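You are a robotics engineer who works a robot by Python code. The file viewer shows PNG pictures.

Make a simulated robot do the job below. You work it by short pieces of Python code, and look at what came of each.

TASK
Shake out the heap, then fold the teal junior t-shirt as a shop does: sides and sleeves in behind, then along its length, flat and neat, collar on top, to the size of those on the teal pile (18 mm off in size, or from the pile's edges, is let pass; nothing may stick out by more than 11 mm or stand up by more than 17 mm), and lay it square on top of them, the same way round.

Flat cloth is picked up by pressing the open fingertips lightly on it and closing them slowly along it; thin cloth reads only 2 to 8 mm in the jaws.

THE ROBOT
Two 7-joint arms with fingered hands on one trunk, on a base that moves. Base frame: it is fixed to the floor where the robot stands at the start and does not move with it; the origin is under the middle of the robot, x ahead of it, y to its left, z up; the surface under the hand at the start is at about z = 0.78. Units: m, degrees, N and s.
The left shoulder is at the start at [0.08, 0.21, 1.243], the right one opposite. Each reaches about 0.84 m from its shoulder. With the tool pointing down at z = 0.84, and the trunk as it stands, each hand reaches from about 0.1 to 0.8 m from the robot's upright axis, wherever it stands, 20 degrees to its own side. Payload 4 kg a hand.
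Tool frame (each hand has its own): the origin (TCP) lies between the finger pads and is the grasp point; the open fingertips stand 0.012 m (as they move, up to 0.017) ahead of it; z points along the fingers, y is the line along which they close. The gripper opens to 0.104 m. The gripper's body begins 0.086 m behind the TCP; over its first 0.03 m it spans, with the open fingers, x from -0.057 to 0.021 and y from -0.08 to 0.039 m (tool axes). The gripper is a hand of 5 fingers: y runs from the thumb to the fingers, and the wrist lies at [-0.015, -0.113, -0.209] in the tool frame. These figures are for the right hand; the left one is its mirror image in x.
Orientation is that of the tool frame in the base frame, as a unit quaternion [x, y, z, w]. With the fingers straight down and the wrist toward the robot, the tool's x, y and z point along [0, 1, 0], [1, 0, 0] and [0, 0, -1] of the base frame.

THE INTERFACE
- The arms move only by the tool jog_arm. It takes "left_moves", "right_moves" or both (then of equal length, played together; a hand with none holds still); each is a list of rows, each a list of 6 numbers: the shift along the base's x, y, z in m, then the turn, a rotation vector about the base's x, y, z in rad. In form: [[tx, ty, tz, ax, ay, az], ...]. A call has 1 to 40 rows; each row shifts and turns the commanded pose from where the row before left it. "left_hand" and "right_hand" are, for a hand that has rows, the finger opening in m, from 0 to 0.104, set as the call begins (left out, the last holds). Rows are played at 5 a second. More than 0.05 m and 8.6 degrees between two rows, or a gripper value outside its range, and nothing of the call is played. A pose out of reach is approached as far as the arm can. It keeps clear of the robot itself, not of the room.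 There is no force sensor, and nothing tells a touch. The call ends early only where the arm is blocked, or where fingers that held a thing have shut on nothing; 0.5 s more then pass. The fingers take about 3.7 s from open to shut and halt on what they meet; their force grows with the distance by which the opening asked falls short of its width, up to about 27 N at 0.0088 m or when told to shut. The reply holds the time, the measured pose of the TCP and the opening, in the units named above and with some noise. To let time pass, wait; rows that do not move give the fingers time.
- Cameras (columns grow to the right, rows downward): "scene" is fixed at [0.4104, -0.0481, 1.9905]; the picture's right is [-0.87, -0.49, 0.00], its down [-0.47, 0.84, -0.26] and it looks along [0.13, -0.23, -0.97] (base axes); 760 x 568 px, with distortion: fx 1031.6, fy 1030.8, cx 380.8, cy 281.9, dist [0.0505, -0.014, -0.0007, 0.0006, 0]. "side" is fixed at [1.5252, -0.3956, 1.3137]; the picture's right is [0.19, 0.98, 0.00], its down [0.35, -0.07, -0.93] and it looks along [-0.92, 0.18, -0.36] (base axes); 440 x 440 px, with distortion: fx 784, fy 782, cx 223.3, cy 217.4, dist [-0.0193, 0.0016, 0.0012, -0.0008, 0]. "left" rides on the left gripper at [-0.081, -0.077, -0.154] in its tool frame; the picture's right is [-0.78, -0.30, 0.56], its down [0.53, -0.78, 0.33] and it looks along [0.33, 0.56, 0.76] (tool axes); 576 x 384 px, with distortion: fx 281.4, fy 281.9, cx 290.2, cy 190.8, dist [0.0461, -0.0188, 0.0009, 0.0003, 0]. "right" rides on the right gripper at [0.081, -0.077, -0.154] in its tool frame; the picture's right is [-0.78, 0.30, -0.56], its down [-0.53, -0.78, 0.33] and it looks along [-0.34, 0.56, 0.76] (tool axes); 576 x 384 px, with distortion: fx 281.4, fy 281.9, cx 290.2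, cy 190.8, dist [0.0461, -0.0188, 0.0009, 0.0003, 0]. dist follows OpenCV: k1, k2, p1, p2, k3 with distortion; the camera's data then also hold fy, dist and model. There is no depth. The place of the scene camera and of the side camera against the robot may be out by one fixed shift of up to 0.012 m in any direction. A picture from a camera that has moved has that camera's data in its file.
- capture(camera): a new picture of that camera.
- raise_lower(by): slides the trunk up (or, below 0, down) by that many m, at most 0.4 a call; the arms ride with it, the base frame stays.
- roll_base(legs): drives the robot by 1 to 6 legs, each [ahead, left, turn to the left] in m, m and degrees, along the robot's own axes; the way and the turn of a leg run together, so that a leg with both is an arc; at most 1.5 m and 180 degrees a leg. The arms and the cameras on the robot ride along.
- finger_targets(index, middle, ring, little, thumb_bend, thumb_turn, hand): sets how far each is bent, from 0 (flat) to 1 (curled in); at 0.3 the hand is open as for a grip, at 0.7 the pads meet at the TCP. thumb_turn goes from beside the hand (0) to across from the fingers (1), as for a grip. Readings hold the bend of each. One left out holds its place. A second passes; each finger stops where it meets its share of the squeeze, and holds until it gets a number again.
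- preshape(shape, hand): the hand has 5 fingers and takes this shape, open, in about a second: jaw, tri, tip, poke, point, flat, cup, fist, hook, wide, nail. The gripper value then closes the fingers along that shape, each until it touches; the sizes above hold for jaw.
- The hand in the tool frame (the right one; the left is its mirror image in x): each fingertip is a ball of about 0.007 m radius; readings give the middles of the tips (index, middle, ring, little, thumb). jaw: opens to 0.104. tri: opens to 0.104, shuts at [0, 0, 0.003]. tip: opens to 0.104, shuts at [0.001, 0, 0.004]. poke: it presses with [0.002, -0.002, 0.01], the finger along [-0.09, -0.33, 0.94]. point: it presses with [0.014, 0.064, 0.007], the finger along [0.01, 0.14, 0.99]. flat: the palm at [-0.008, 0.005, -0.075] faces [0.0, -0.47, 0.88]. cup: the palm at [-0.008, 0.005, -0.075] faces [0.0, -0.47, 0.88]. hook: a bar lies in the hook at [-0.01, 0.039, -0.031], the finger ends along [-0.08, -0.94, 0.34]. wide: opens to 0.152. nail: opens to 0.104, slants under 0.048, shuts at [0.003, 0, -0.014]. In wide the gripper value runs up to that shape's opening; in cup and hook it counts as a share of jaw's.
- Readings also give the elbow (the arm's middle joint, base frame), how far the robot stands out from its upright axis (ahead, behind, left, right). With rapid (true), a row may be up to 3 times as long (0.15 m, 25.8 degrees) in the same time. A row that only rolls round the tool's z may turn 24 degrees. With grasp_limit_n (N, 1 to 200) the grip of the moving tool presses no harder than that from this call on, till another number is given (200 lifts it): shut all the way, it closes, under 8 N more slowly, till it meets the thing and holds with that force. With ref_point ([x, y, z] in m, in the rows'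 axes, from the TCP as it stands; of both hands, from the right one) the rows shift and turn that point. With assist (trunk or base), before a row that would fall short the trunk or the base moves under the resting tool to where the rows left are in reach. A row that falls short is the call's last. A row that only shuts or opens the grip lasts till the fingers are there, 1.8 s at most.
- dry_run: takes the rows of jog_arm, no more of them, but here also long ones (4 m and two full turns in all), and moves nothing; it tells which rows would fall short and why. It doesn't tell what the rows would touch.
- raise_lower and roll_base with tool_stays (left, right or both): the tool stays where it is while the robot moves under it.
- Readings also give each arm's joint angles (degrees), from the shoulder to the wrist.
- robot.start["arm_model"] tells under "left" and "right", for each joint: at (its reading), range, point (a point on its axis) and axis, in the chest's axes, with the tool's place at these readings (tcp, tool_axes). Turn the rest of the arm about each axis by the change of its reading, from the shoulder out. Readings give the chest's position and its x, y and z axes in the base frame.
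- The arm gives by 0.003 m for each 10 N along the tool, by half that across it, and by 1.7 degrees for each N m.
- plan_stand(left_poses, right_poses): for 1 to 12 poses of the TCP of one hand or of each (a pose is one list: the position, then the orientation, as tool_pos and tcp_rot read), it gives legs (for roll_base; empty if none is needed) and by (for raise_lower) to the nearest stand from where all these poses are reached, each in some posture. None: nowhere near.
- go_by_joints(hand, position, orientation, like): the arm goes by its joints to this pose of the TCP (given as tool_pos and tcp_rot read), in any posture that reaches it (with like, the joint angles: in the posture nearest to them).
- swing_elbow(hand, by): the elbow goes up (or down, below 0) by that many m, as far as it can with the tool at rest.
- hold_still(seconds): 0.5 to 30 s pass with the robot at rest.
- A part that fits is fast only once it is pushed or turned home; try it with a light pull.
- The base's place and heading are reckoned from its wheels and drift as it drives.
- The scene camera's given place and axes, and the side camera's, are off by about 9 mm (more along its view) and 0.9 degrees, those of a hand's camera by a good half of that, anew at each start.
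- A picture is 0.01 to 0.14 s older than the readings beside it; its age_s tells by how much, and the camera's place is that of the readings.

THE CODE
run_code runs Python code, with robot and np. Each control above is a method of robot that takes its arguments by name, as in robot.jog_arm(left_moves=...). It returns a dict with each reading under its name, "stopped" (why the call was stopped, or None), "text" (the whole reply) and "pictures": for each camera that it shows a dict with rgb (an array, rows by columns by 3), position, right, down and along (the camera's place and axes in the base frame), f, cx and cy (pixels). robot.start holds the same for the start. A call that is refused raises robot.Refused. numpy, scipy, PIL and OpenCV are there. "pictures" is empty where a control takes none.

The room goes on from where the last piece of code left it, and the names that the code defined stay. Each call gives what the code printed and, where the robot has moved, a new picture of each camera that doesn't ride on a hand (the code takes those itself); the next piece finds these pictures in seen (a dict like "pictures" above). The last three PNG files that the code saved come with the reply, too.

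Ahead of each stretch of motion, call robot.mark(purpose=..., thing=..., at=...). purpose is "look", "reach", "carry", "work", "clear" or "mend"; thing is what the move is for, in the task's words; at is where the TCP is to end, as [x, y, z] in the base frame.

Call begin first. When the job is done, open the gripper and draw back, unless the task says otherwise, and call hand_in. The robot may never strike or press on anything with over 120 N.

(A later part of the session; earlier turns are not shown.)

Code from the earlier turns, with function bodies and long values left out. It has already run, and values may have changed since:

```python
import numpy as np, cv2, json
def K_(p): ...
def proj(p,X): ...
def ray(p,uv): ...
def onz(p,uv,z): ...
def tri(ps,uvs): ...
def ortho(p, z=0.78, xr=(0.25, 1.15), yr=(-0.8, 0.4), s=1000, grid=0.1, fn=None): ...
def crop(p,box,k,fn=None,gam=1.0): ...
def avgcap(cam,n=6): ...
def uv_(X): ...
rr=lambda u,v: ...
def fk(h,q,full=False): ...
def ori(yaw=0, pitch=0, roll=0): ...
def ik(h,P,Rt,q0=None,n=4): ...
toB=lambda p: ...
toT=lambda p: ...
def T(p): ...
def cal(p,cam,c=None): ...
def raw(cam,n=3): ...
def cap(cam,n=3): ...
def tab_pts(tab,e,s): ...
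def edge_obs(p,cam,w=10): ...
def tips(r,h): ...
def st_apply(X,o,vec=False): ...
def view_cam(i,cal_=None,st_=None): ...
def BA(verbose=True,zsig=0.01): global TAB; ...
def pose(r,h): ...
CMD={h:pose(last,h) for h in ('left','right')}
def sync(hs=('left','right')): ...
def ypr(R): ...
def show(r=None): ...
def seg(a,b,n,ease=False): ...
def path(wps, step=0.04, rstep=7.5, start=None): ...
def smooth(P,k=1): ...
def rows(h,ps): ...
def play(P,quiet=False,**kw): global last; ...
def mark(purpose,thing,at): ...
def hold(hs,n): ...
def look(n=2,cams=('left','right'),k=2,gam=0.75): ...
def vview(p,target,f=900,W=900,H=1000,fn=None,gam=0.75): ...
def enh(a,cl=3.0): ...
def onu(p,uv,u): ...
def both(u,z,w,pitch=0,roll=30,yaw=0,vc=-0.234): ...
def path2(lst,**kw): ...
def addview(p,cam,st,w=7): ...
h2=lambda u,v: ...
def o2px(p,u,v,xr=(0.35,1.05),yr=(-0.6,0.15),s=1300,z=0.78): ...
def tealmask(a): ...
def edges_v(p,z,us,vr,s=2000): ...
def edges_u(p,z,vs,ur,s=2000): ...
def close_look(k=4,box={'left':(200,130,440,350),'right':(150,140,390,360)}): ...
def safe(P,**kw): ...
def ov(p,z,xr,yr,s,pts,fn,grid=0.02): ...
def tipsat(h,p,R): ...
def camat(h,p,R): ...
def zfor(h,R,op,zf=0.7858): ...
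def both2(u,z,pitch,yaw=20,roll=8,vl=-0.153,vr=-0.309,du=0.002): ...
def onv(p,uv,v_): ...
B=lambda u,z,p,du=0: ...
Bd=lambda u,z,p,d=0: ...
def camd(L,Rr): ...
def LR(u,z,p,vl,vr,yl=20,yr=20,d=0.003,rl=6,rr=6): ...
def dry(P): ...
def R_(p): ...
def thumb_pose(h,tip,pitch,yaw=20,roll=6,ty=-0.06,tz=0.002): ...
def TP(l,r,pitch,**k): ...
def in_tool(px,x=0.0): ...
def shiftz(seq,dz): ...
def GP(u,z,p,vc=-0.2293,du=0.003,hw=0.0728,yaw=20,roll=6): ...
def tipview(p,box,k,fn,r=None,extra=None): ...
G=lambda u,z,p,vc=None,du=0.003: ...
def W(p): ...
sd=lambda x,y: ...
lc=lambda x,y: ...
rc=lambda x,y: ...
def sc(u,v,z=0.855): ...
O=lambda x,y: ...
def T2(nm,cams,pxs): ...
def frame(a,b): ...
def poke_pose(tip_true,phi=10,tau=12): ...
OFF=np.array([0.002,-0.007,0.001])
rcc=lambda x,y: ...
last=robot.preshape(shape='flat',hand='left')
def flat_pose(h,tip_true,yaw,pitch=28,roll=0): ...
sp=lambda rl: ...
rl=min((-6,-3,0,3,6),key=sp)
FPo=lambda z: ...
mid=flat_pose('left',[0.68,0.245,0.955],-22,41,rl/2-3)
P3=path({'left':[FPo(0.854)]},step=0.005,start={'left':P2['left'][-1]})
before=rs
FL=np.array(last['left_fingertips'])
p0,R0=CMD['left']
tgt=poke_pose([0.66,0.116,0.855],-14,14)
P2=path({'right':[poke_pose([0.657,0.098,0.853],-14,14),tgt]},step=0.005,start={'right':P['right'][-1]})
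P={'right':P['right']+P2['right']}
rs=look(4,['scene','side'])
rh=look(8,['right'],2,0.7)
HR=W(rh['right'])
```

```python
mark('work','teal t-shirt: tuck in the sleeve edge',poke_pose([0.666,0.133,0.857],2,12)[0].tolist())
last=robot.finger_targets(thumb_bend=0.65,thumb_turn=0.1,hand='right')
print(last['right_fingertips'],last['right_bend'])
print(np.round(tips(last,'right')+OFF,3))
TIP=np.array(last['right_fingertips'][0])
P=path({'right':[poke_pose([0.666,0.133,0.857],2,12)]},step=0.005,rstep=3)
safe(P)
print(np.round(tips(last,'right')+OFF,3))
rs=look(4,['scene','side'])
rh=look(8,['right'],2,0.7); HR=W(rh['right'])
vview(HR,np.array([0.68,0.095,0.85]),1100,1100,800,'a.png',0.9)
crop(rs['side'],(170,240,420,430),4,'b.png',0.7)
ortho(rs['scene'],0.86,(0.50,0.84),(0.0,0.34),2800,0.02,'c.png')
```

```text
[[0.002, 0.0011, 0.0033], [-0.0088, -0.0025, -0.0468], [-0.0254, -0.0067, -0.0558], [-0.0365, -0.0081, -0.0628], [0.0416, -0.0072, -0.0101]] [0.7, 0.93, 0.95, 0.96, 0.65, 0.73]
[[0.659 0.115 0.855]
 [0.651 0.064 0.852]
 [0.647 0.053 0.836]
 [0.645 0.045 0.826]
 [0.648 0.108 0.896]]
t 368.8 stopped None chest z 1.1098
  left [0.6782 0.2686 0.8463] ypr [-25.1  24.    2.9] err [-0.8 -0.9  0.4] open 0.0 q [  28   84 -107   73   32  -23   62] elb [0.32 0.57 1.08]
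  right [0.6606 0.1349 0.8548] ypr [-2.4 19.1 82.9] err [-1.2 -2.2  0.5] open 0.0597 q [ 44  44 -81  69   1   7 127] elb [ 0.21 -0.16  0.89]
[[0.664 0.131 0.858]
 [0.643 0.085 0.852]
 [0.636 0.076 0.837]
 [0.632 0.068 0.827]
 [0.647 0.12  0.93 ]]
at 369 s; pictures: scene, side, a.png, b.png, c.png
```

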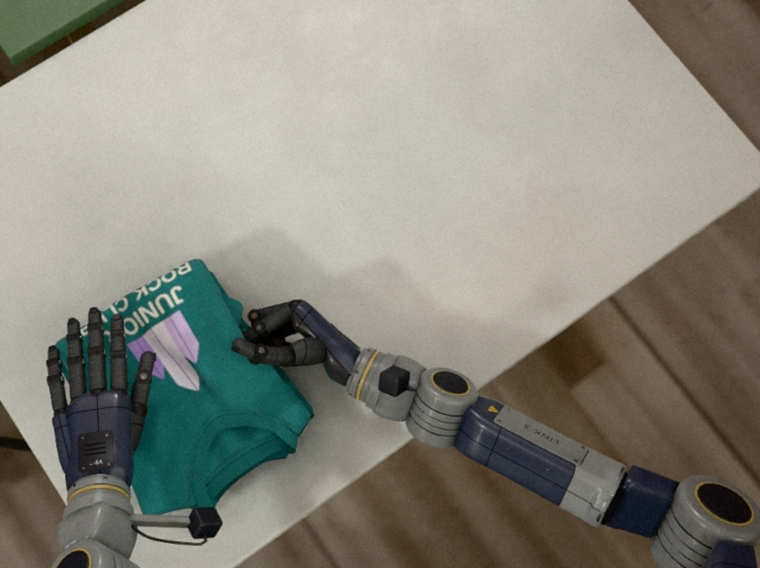

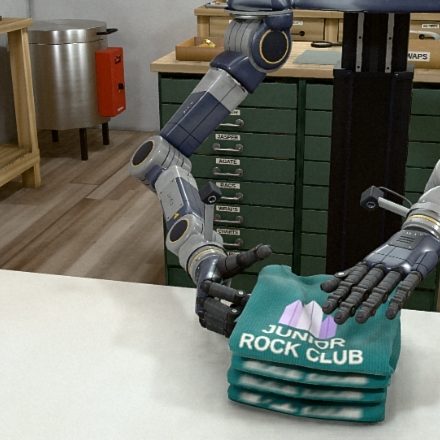

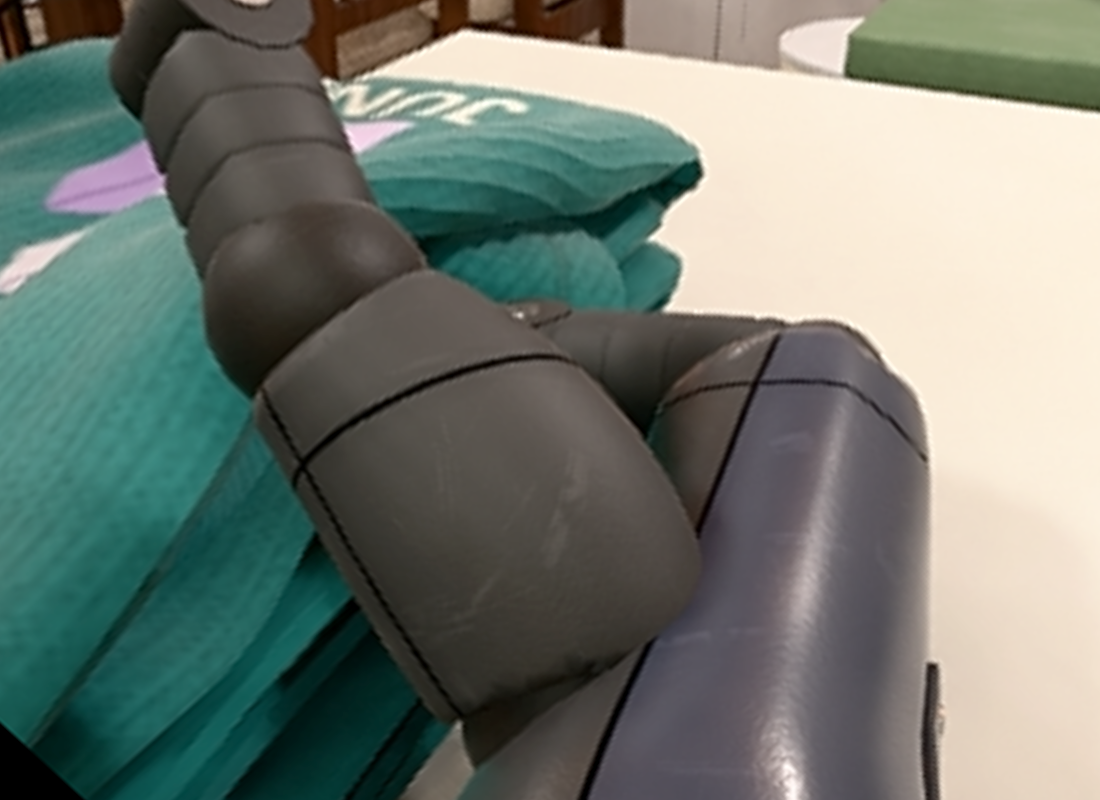

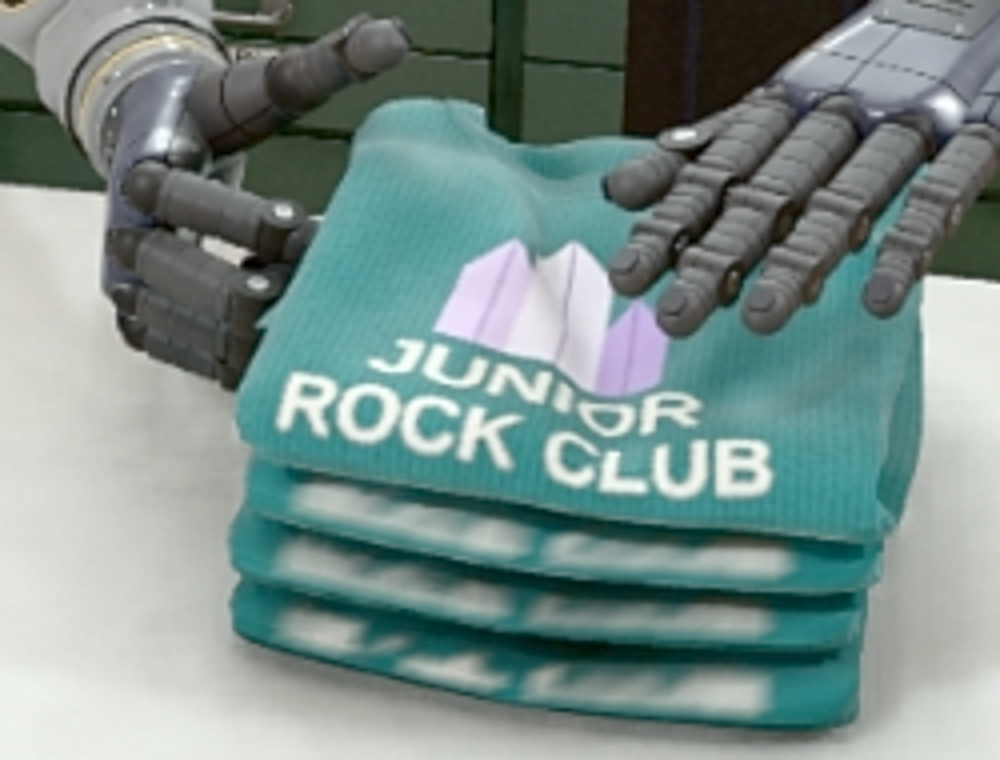

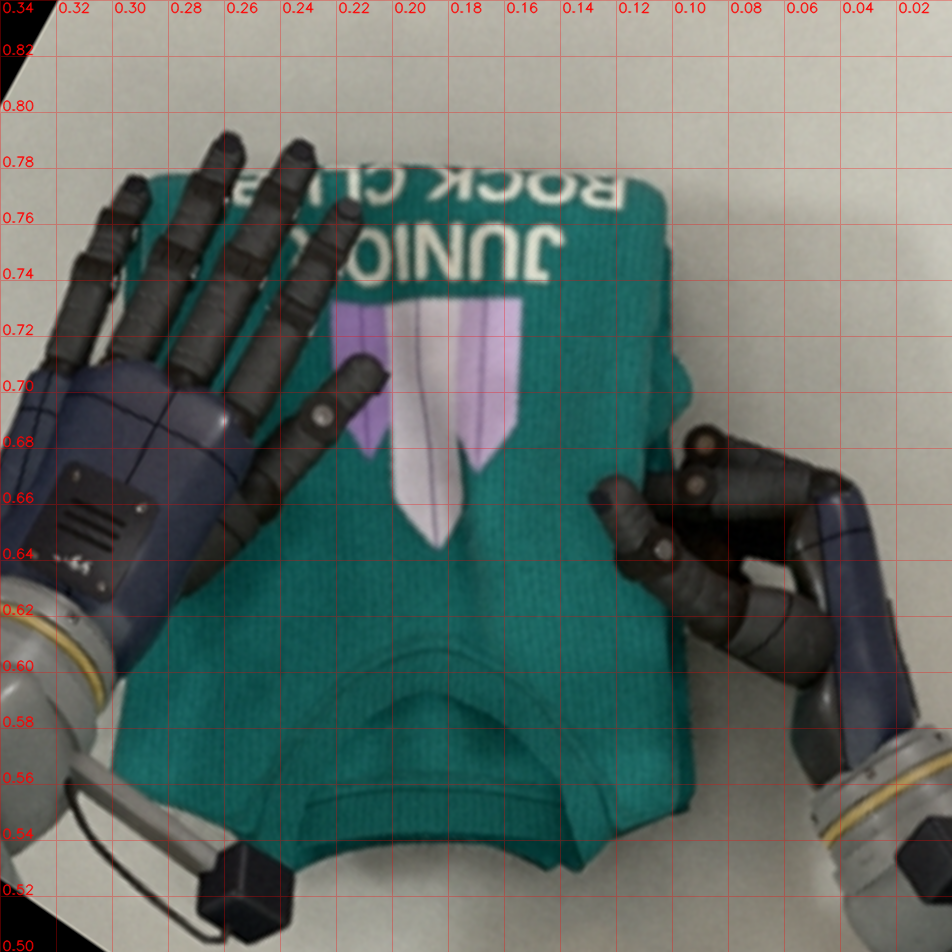

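```python
tgt=poke_pose([0.69,0.062,0.859],-4,12)
mark('clear','teal t-shirt: finger out of the fold',tgt[0].tolist())
P=path({'right':[poke_pose([0.666,0.122,0.861],0,12),poke_pose([0.668,0.085,0.861],-2,12),tgt]},step=0.008,rstep=3)
safe(P)
print(np.round(tips(last,'right')+OFF,3))
rs=look(6,['scene','side'])
rh=look(8,['right'],2,0.7); HR=W(rh['right'])
vview(HR,np.array([0.68,0.095,0.85]),1100,1100,800,'a.png',0.9)
crop(rs['side'],(170,240,420,430),4,'b.png',0.7)
ortho(rs['scene'],0.86,(0.50,0.84),(0.0,0.34),2800,0.02,'c.png')
```

```text
t 371.6 stopped None chest z 1.1098
  left [0.6783 0.2685 0.8462] ypr [-25.1  24.    2.9] err [-0.7 -1.   0.3] open 0.0 q [  28   84 -106   73   32  -23   62] elb [0.32 0.57 1.08]
  right [0.6856 0.0644 0.8562] ypr [ 3.3 18.8 83.1] err [-0.5 -1.5 -0.1] open 0.0886 q [ 45  58 -91  54   5  26 138] elb [ 0.25 -0.2   0.95]
[[ 0.689  0.061  0.859]
 [ 0.673  0.012  0.854]
 [ 0.666  0.003  0.838]
 [ 0.663 -0.005  0.828]
 [ 0.677  0.019  0.954]]
at 372 s; pictures: scene, side, a.png, b.png, c.png
```

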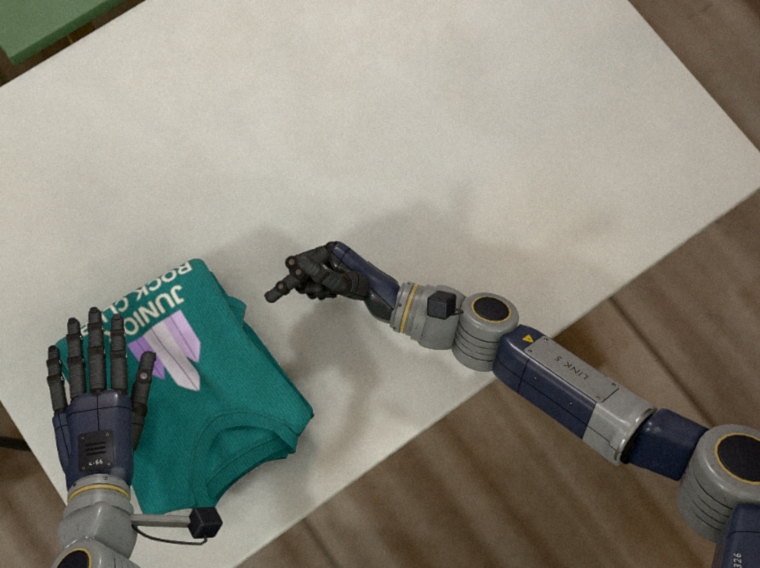

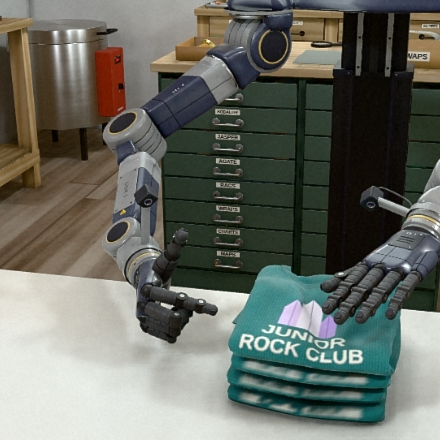

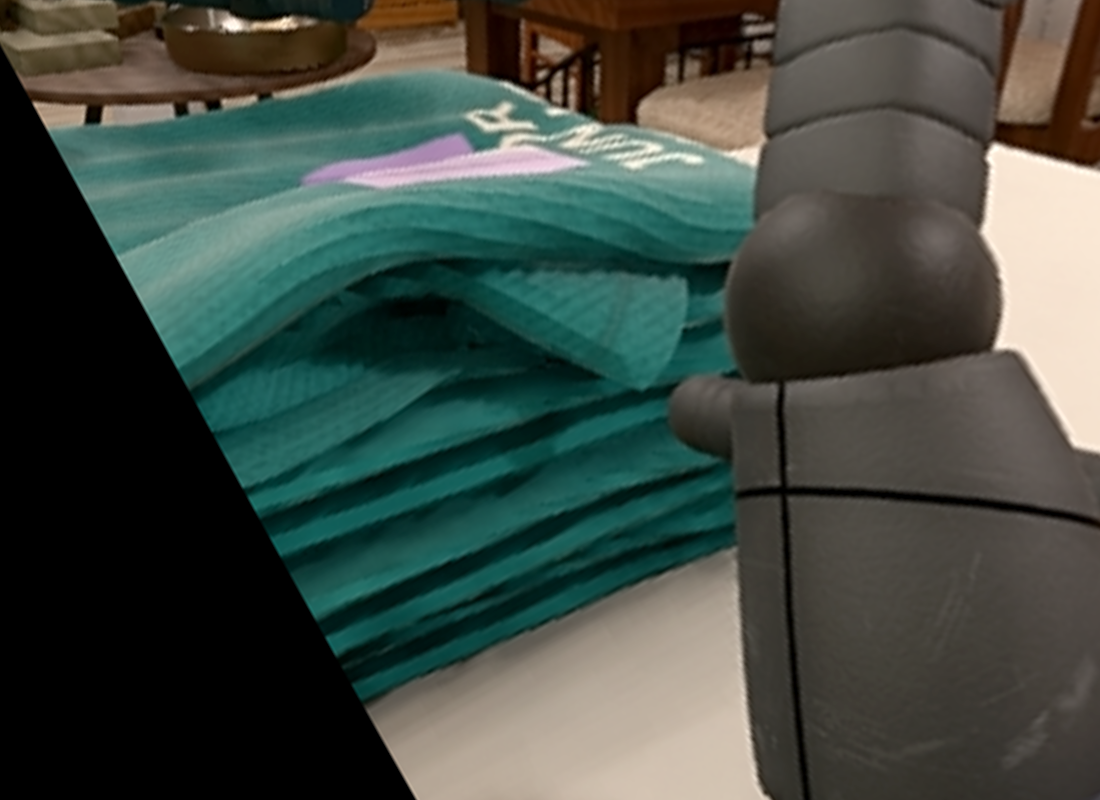

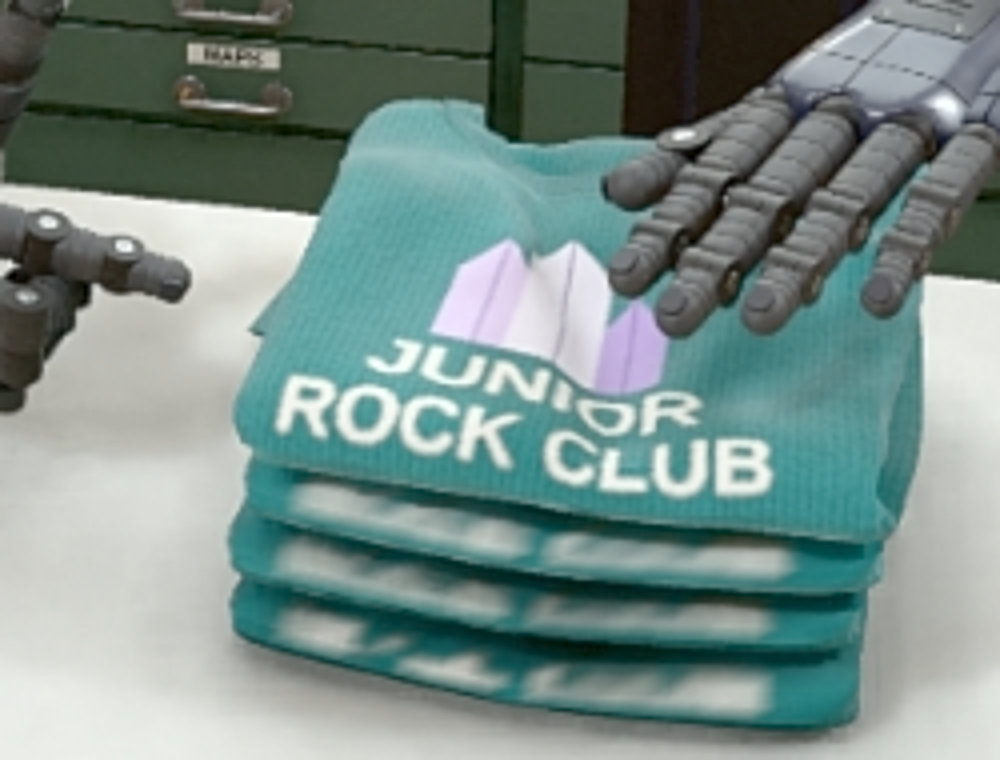

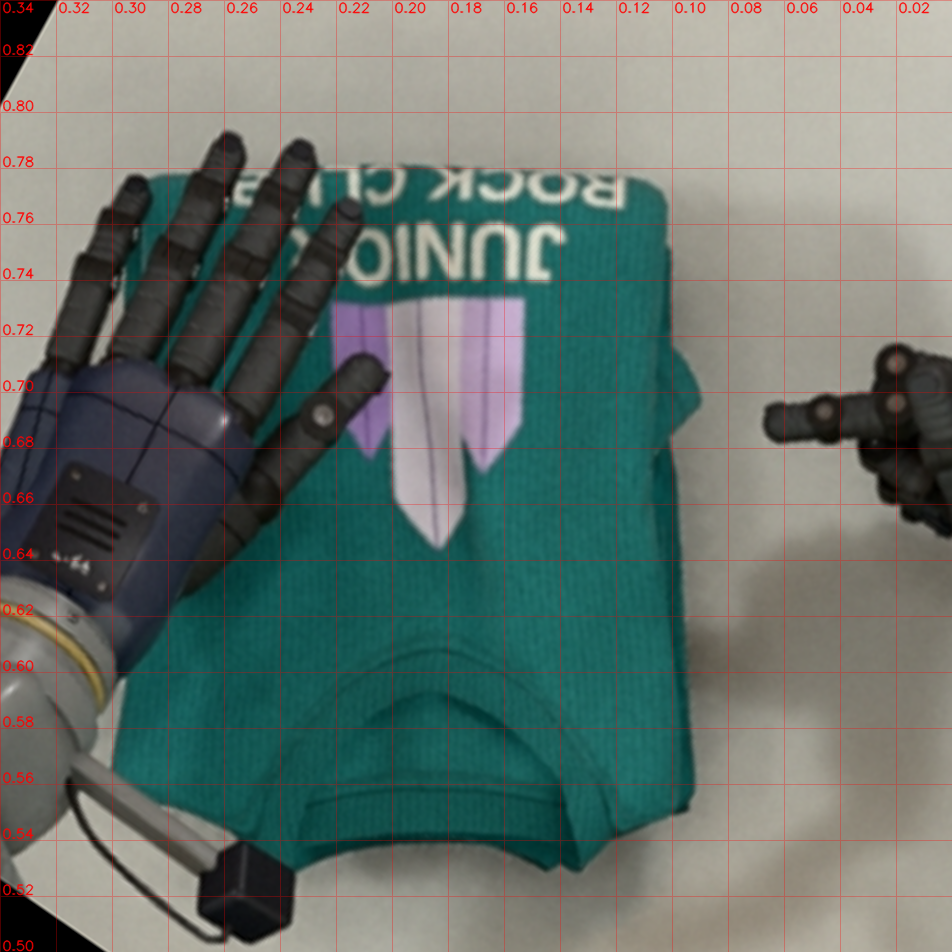

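```python
S=rs['scene']
O2=lambda x,y:(0.84-y/2800,0.34-x/2800)
print('cuff tip',tri([S,rs['side']],[tuple(np.array(proj(S,np.array([*O2(701,399),0.86]))).reshape(-1)),(170+250/4,240+329/4)]))
tgt=poke_pose([0.692,0.119,0.856],-6,12)
mark('work','teal t-shirt: tuck in the cuff tip',tgt[0].tolist())
P=path({'right':[poke_pose([0.702,0.078,0.853],-6,12)]},step=0.011,rstep=4)
P2=path({'right':[poke_pose([0.701,0.098,0.855],-6,12),tgt]},step=0.005,start={'right':P['right'][-1]})
P={'right':P['right']+P2['right']}
safe(P)
print(np.round(tips(last,'right')+OFF,3))
mid_=look(3,['scene'])
ortho(mid_['scene'],0.86,(0.60,0.80),(0.02,0.22),3500,0.02,'b.png')
tgt=poke_pose([0.70,0.055,0.858],-6,12)
mark('clear','teal t-shirt: finger out of the fold',tgt[0].tolist())
P=path({'right':[poke_pose([0.70,0.105,0.855],-6,12),poke_pose([0.708,0.085,0.855],-6,12),tgt]},step=0.008,rstep=3)
safe(P)
rs=look(6,['scene','side'])
rh=look(8,['right'],2,0.7); HR=W(rh['right'])
vview(HR,np.array([0.68,0.095,0.85]),1100,1100,800,'a.png',0.9)
ortho(rs['scene'],0.86,(0.50,0.84),(0.0,0.34),2800,0.02,'c.png')
crop(rs['side'],(170,240,420,430),4,'b.png',0.7)
```

```text
cuff tip (array([0.70014733, 0.08976965, 0.8500131 ]), [0.0005522502447130803, 0.0005522502447130893])
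t 374.4 stopped None chest z 1.1098
  left [0.6782 0.2687 0.8463] ypr [-25.1  24.    2.9] err [-0.8 -0.8  0.4] open 0.0 q [  28   84 -106   73   32  -23   62] elb [0.32 0.57 1.08]
  right [0.6871 0.1217 0.8531] ypr [ 4.3 17.8 83.1] err [-1.  -1.1 -0.2] open 0.0886 q [ 38  56 -88  54   6  23 135] elb [ 0.26 -0.17  0.94]
[[0.691 0.117 0.856]
 [0.676 0.069 0.851]
 [0.67  0.059 0.835]
 [0.667 0.052 0.825]
 [0.681 0.075 0.95 ]]
t 376.8 stopped None chest z 1.1098
  left [0.6782 0.2685 0.8463] ypr [-25.1  24.    2.9] err [-0.8 -1.   0.4] open 0.0 q [  28   84 -106   73   32  -23   62] elb [0.32 0.57 1.08]
  right [0.6948 0.0568 0.8555] ypr [ 4.3 17.8 83.1] err [-1.4 -2.1  0.2] open 0.0886 q [ 42  60 -92  48   6  32 140] elb [ 0.26 -0.19  0.96]
at 377 s; pictures: scene, side, a.png, c.png, b.png
```

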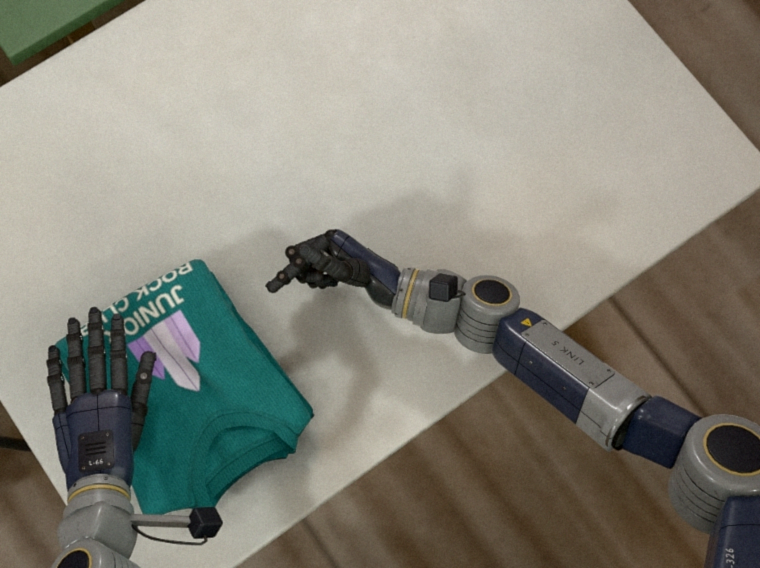

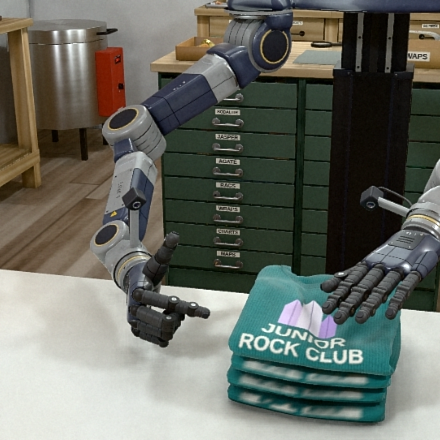

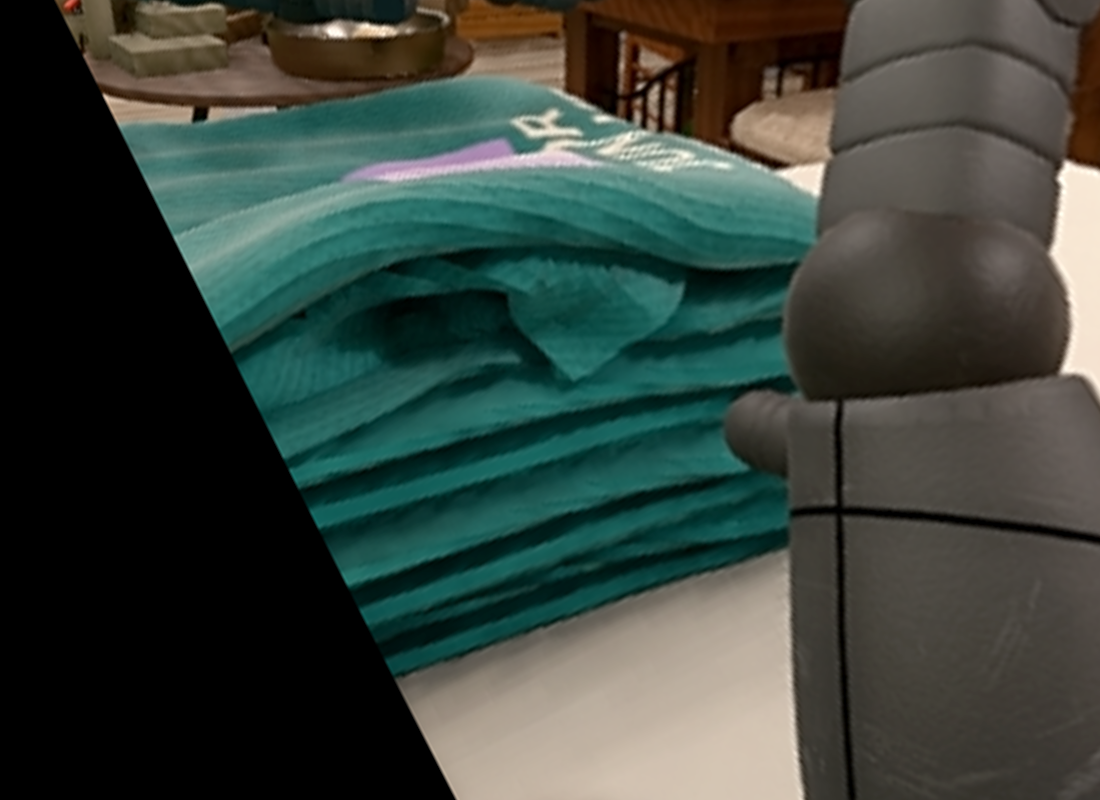

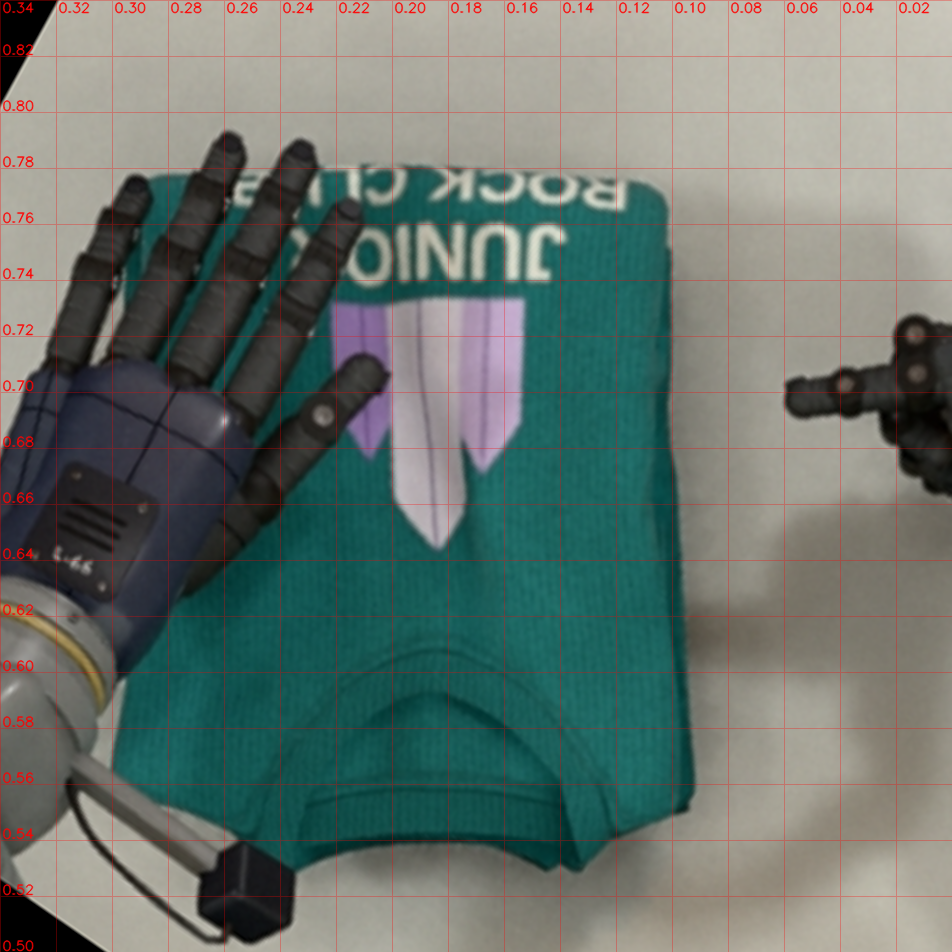

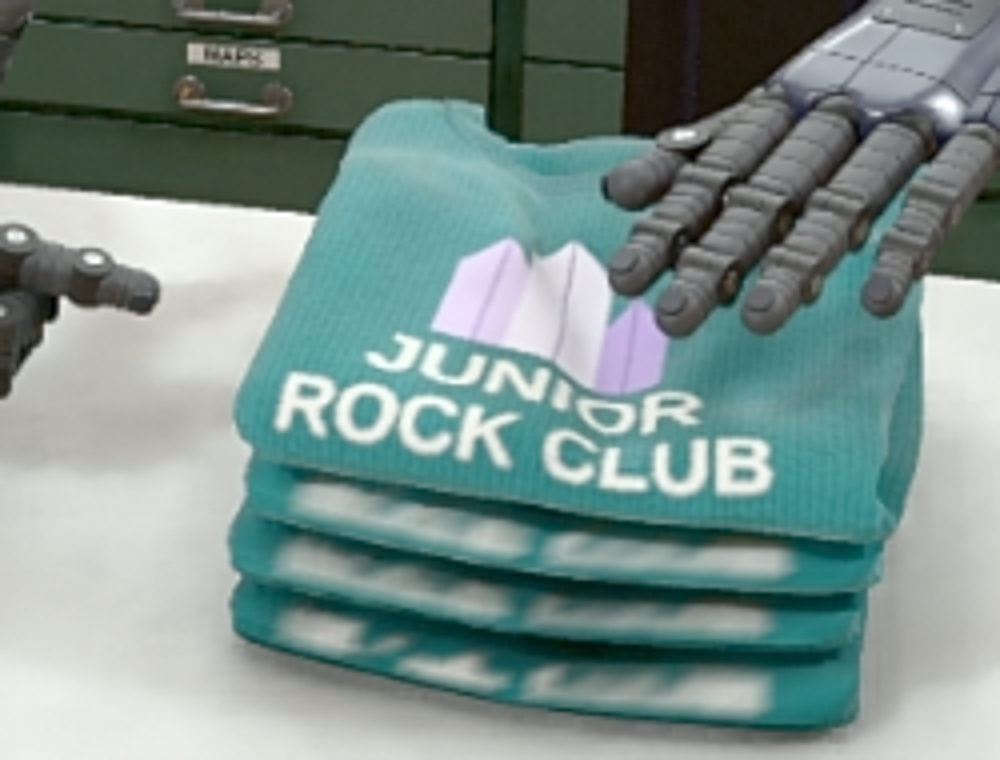

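```python
FL=np.array(last['left_fingertips'])
FPo=lambda z:flat_pose('left',[0.683,0.100,z],-55,26,3)
print(np.round(FPo(0.864)[0]+OFF+FL@FPo(0.864)[1].T,3))
P=path({'left':[flat_pose('left',[0.72,0.16,0.925],-42,25,3),FPo(0.91)]},step=0.028,rstep=6)
P2=path({'left':[FPo(0.892)]},step=0.01,start={'left':P['left'][-1]})
P3=path({'left':[FPo(0.864)]},step=0.005,start={'left':P2['left'][-1]})
P={'left':P['left']+P2['left']+P3['left']}
mark('work','teal t-shirt: pat the right side flat',FPo(0.864)[0].tolist())
safe(P)
print(np.round(tips(last,'left')+OFF,3),last['left_bend'])
rs=look(4,['scene','side'])
rh=look(8,['right'],2,0.7); HR=W(rh['right'])
vview(HR,np.array([0.68,0.095,0.85]),1100,1100,800,'a.png',0.9)
ortho(rs['scene'],0.86,(0.50,0.84),(0.0,0.34),2800,0.02,'c.png')
crop(rs['side'],(170,240,420,430),4,'b.png',0.7)
```

```text
[[0.658 0.096 0.864]
 [0.683 0.1   0.864]
 [0.695 0.12  0.868]
 [0.698 0.154 0.869]
 [0.608 0.116 0.865]]
t 380.1 stopped None chest z 1.1098
  left [0.6241 0.1721 0.8004] ypr [-55.1  25.9   2.9] err [-0.3 -1.7  1.5] open 0.0 q [  18   87 -125   65   43   11   52] elb [0.35 0.52 1.11]
  right [0.6948 0.057  0.8557] ypr [ 4.3 17.8 83.1] err [-1.4 -1.8  0.4] open 0.0886 q [ 42  60 -92  48   6  32 140] elb [ 0.26 -0.19  0.96]
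[[0.657 0.094 0.864]
 [0.682 0.099 0.864]
 [0.695 0.117 0.87 ]
 [0.698 0.152 0.87 ]
 [0.608 0.115 0.867]] [0.0, 0.0, 0.0, 0.01, 0.7, 0.0]
at 381 s; pictures: scene, side, a.png, c.png, b.png
```

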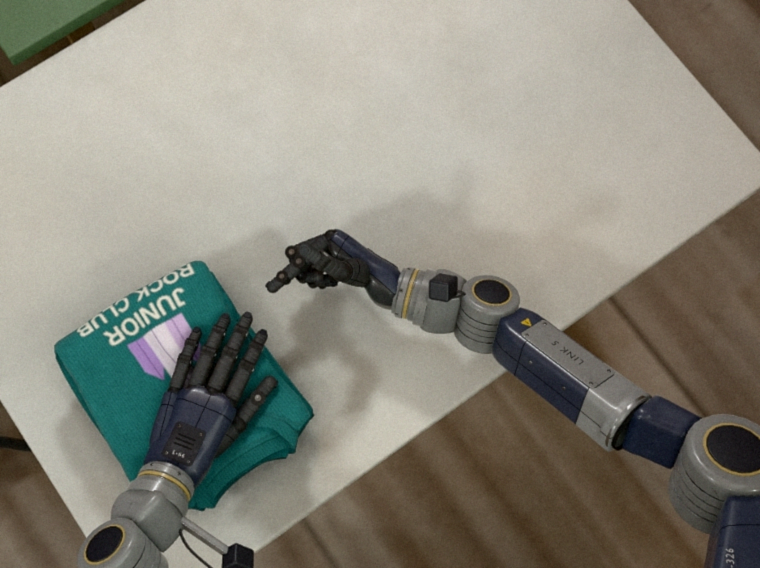

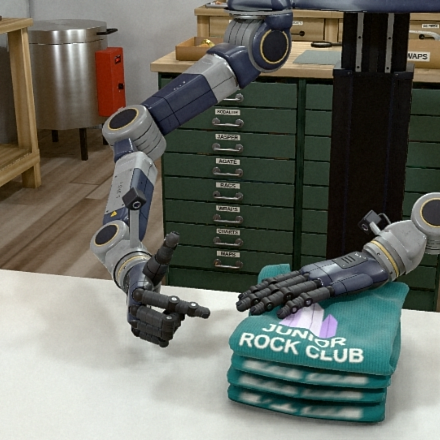

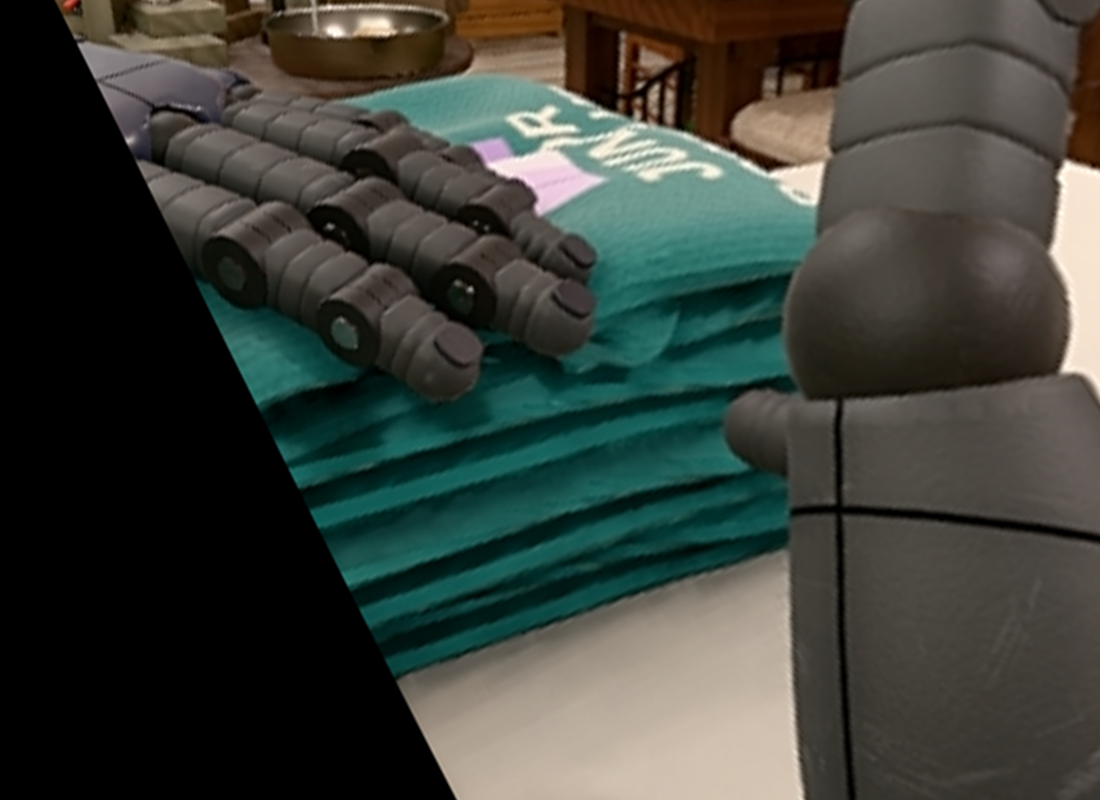

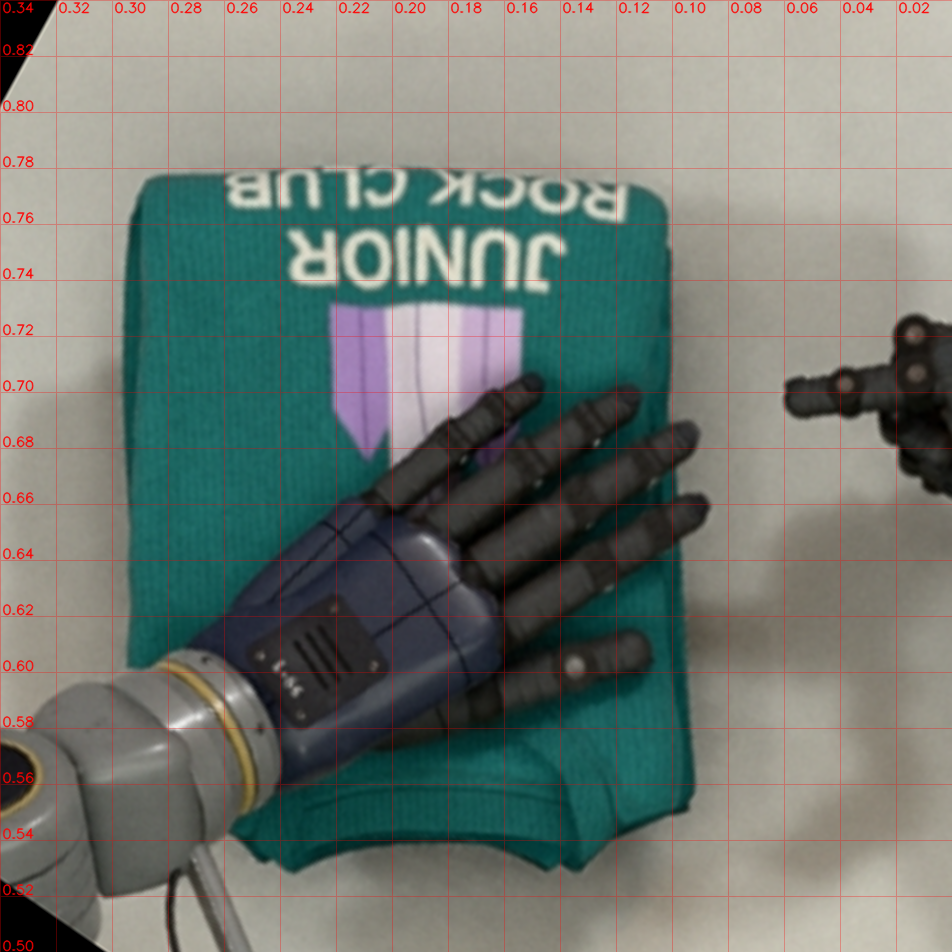

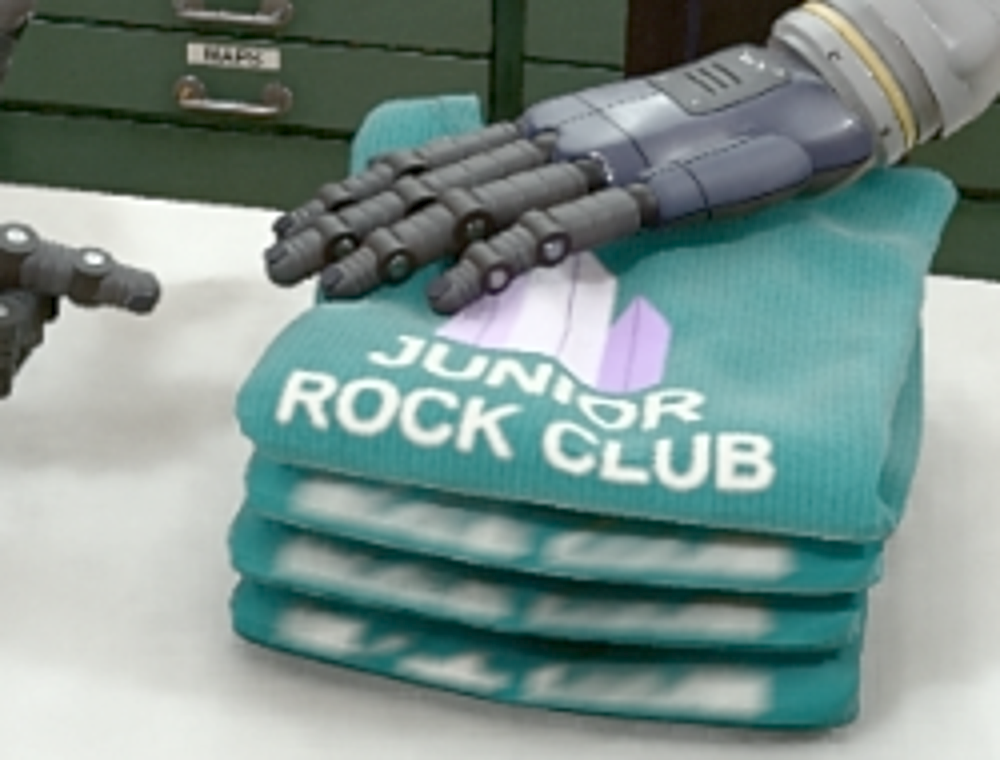

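```python
p0,R0=CMD['left']
P={'left':[(p0-[0,0,0.002],R0),(p0-[0,0,0.004],R0)]+[(p0-[0,0,0.004],R0)]*3}
play(P)
print(np.round(tips(last,'left')+OFF,3))
mark('clear','teal t-shirt: lift the hand off',(p0+[0.0,0.02,0.055]).tolist())
P=path({'left':[(p0+[0,0,0.03],R0),(p0+[0.005,0.02,0.055],R0)]},step=0.01)
safe(P)
rs=look(6,['scene','side'])
rh=look(8,['right','left'],2,0.7); HR=W(rh['right']); HL=W(rh['left'])
vview(HR,np.array([0.68,0.095,0.85]),1100,1100,800,'a.png',0.9)
vview(HL,np.array([0.66,0.19,0.86]),900,1100,800,'c.png',0.8)
crop(rs['side'],(170,240,420,430),4,'b.png',0.7)
```

```text
t 382.9 stopped None chest z 1.1098
  left [0.6242 0.1723 0.7971] ypr [-55.1  26.    2.9] err [-0.3 -1.5  2.2] open 0.0961 q [  18   86 -125   64   43   11   52] elb [0.35 0.52 1.1 ]
  right [0.6947 0.0569 0.8557] ypr [ 4.3 17.8 83.1] err [-1.5 -1.9  0.4] open 0.0886 q [ 42  60 -92  48   6  32 140] elb [ 0.26 -0.19  0.96]
[[0.657 0.095 0.862]
 [0.683 0.098 0.863]
 [0.694 0.118 0.863]
 [0.697 0.152 0.867]
 [0.608 0.115 0.863]]
t 384.9 stopped None chest z 1.1098
  left [0.6285 0.1924 0.8543] ypr [-55.1  25.9   2.9] err [-0.9 -1.4  0.4] open 0.0961 q [  19   98 -129   69   44   14   60] elb [0.34 0.53 1.16]
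  right [0.6948 0.057  0.8556] ypr [ 4.3 17.8 83.1] err [-1.4 -1.8  0.3] open 0.0886 q [ 42  60 -92  48   6  32 140] elb [ 0.26 -0.19  0.96]
at 385 s; pictures: scene, side, a.png, c.png, b.png
```

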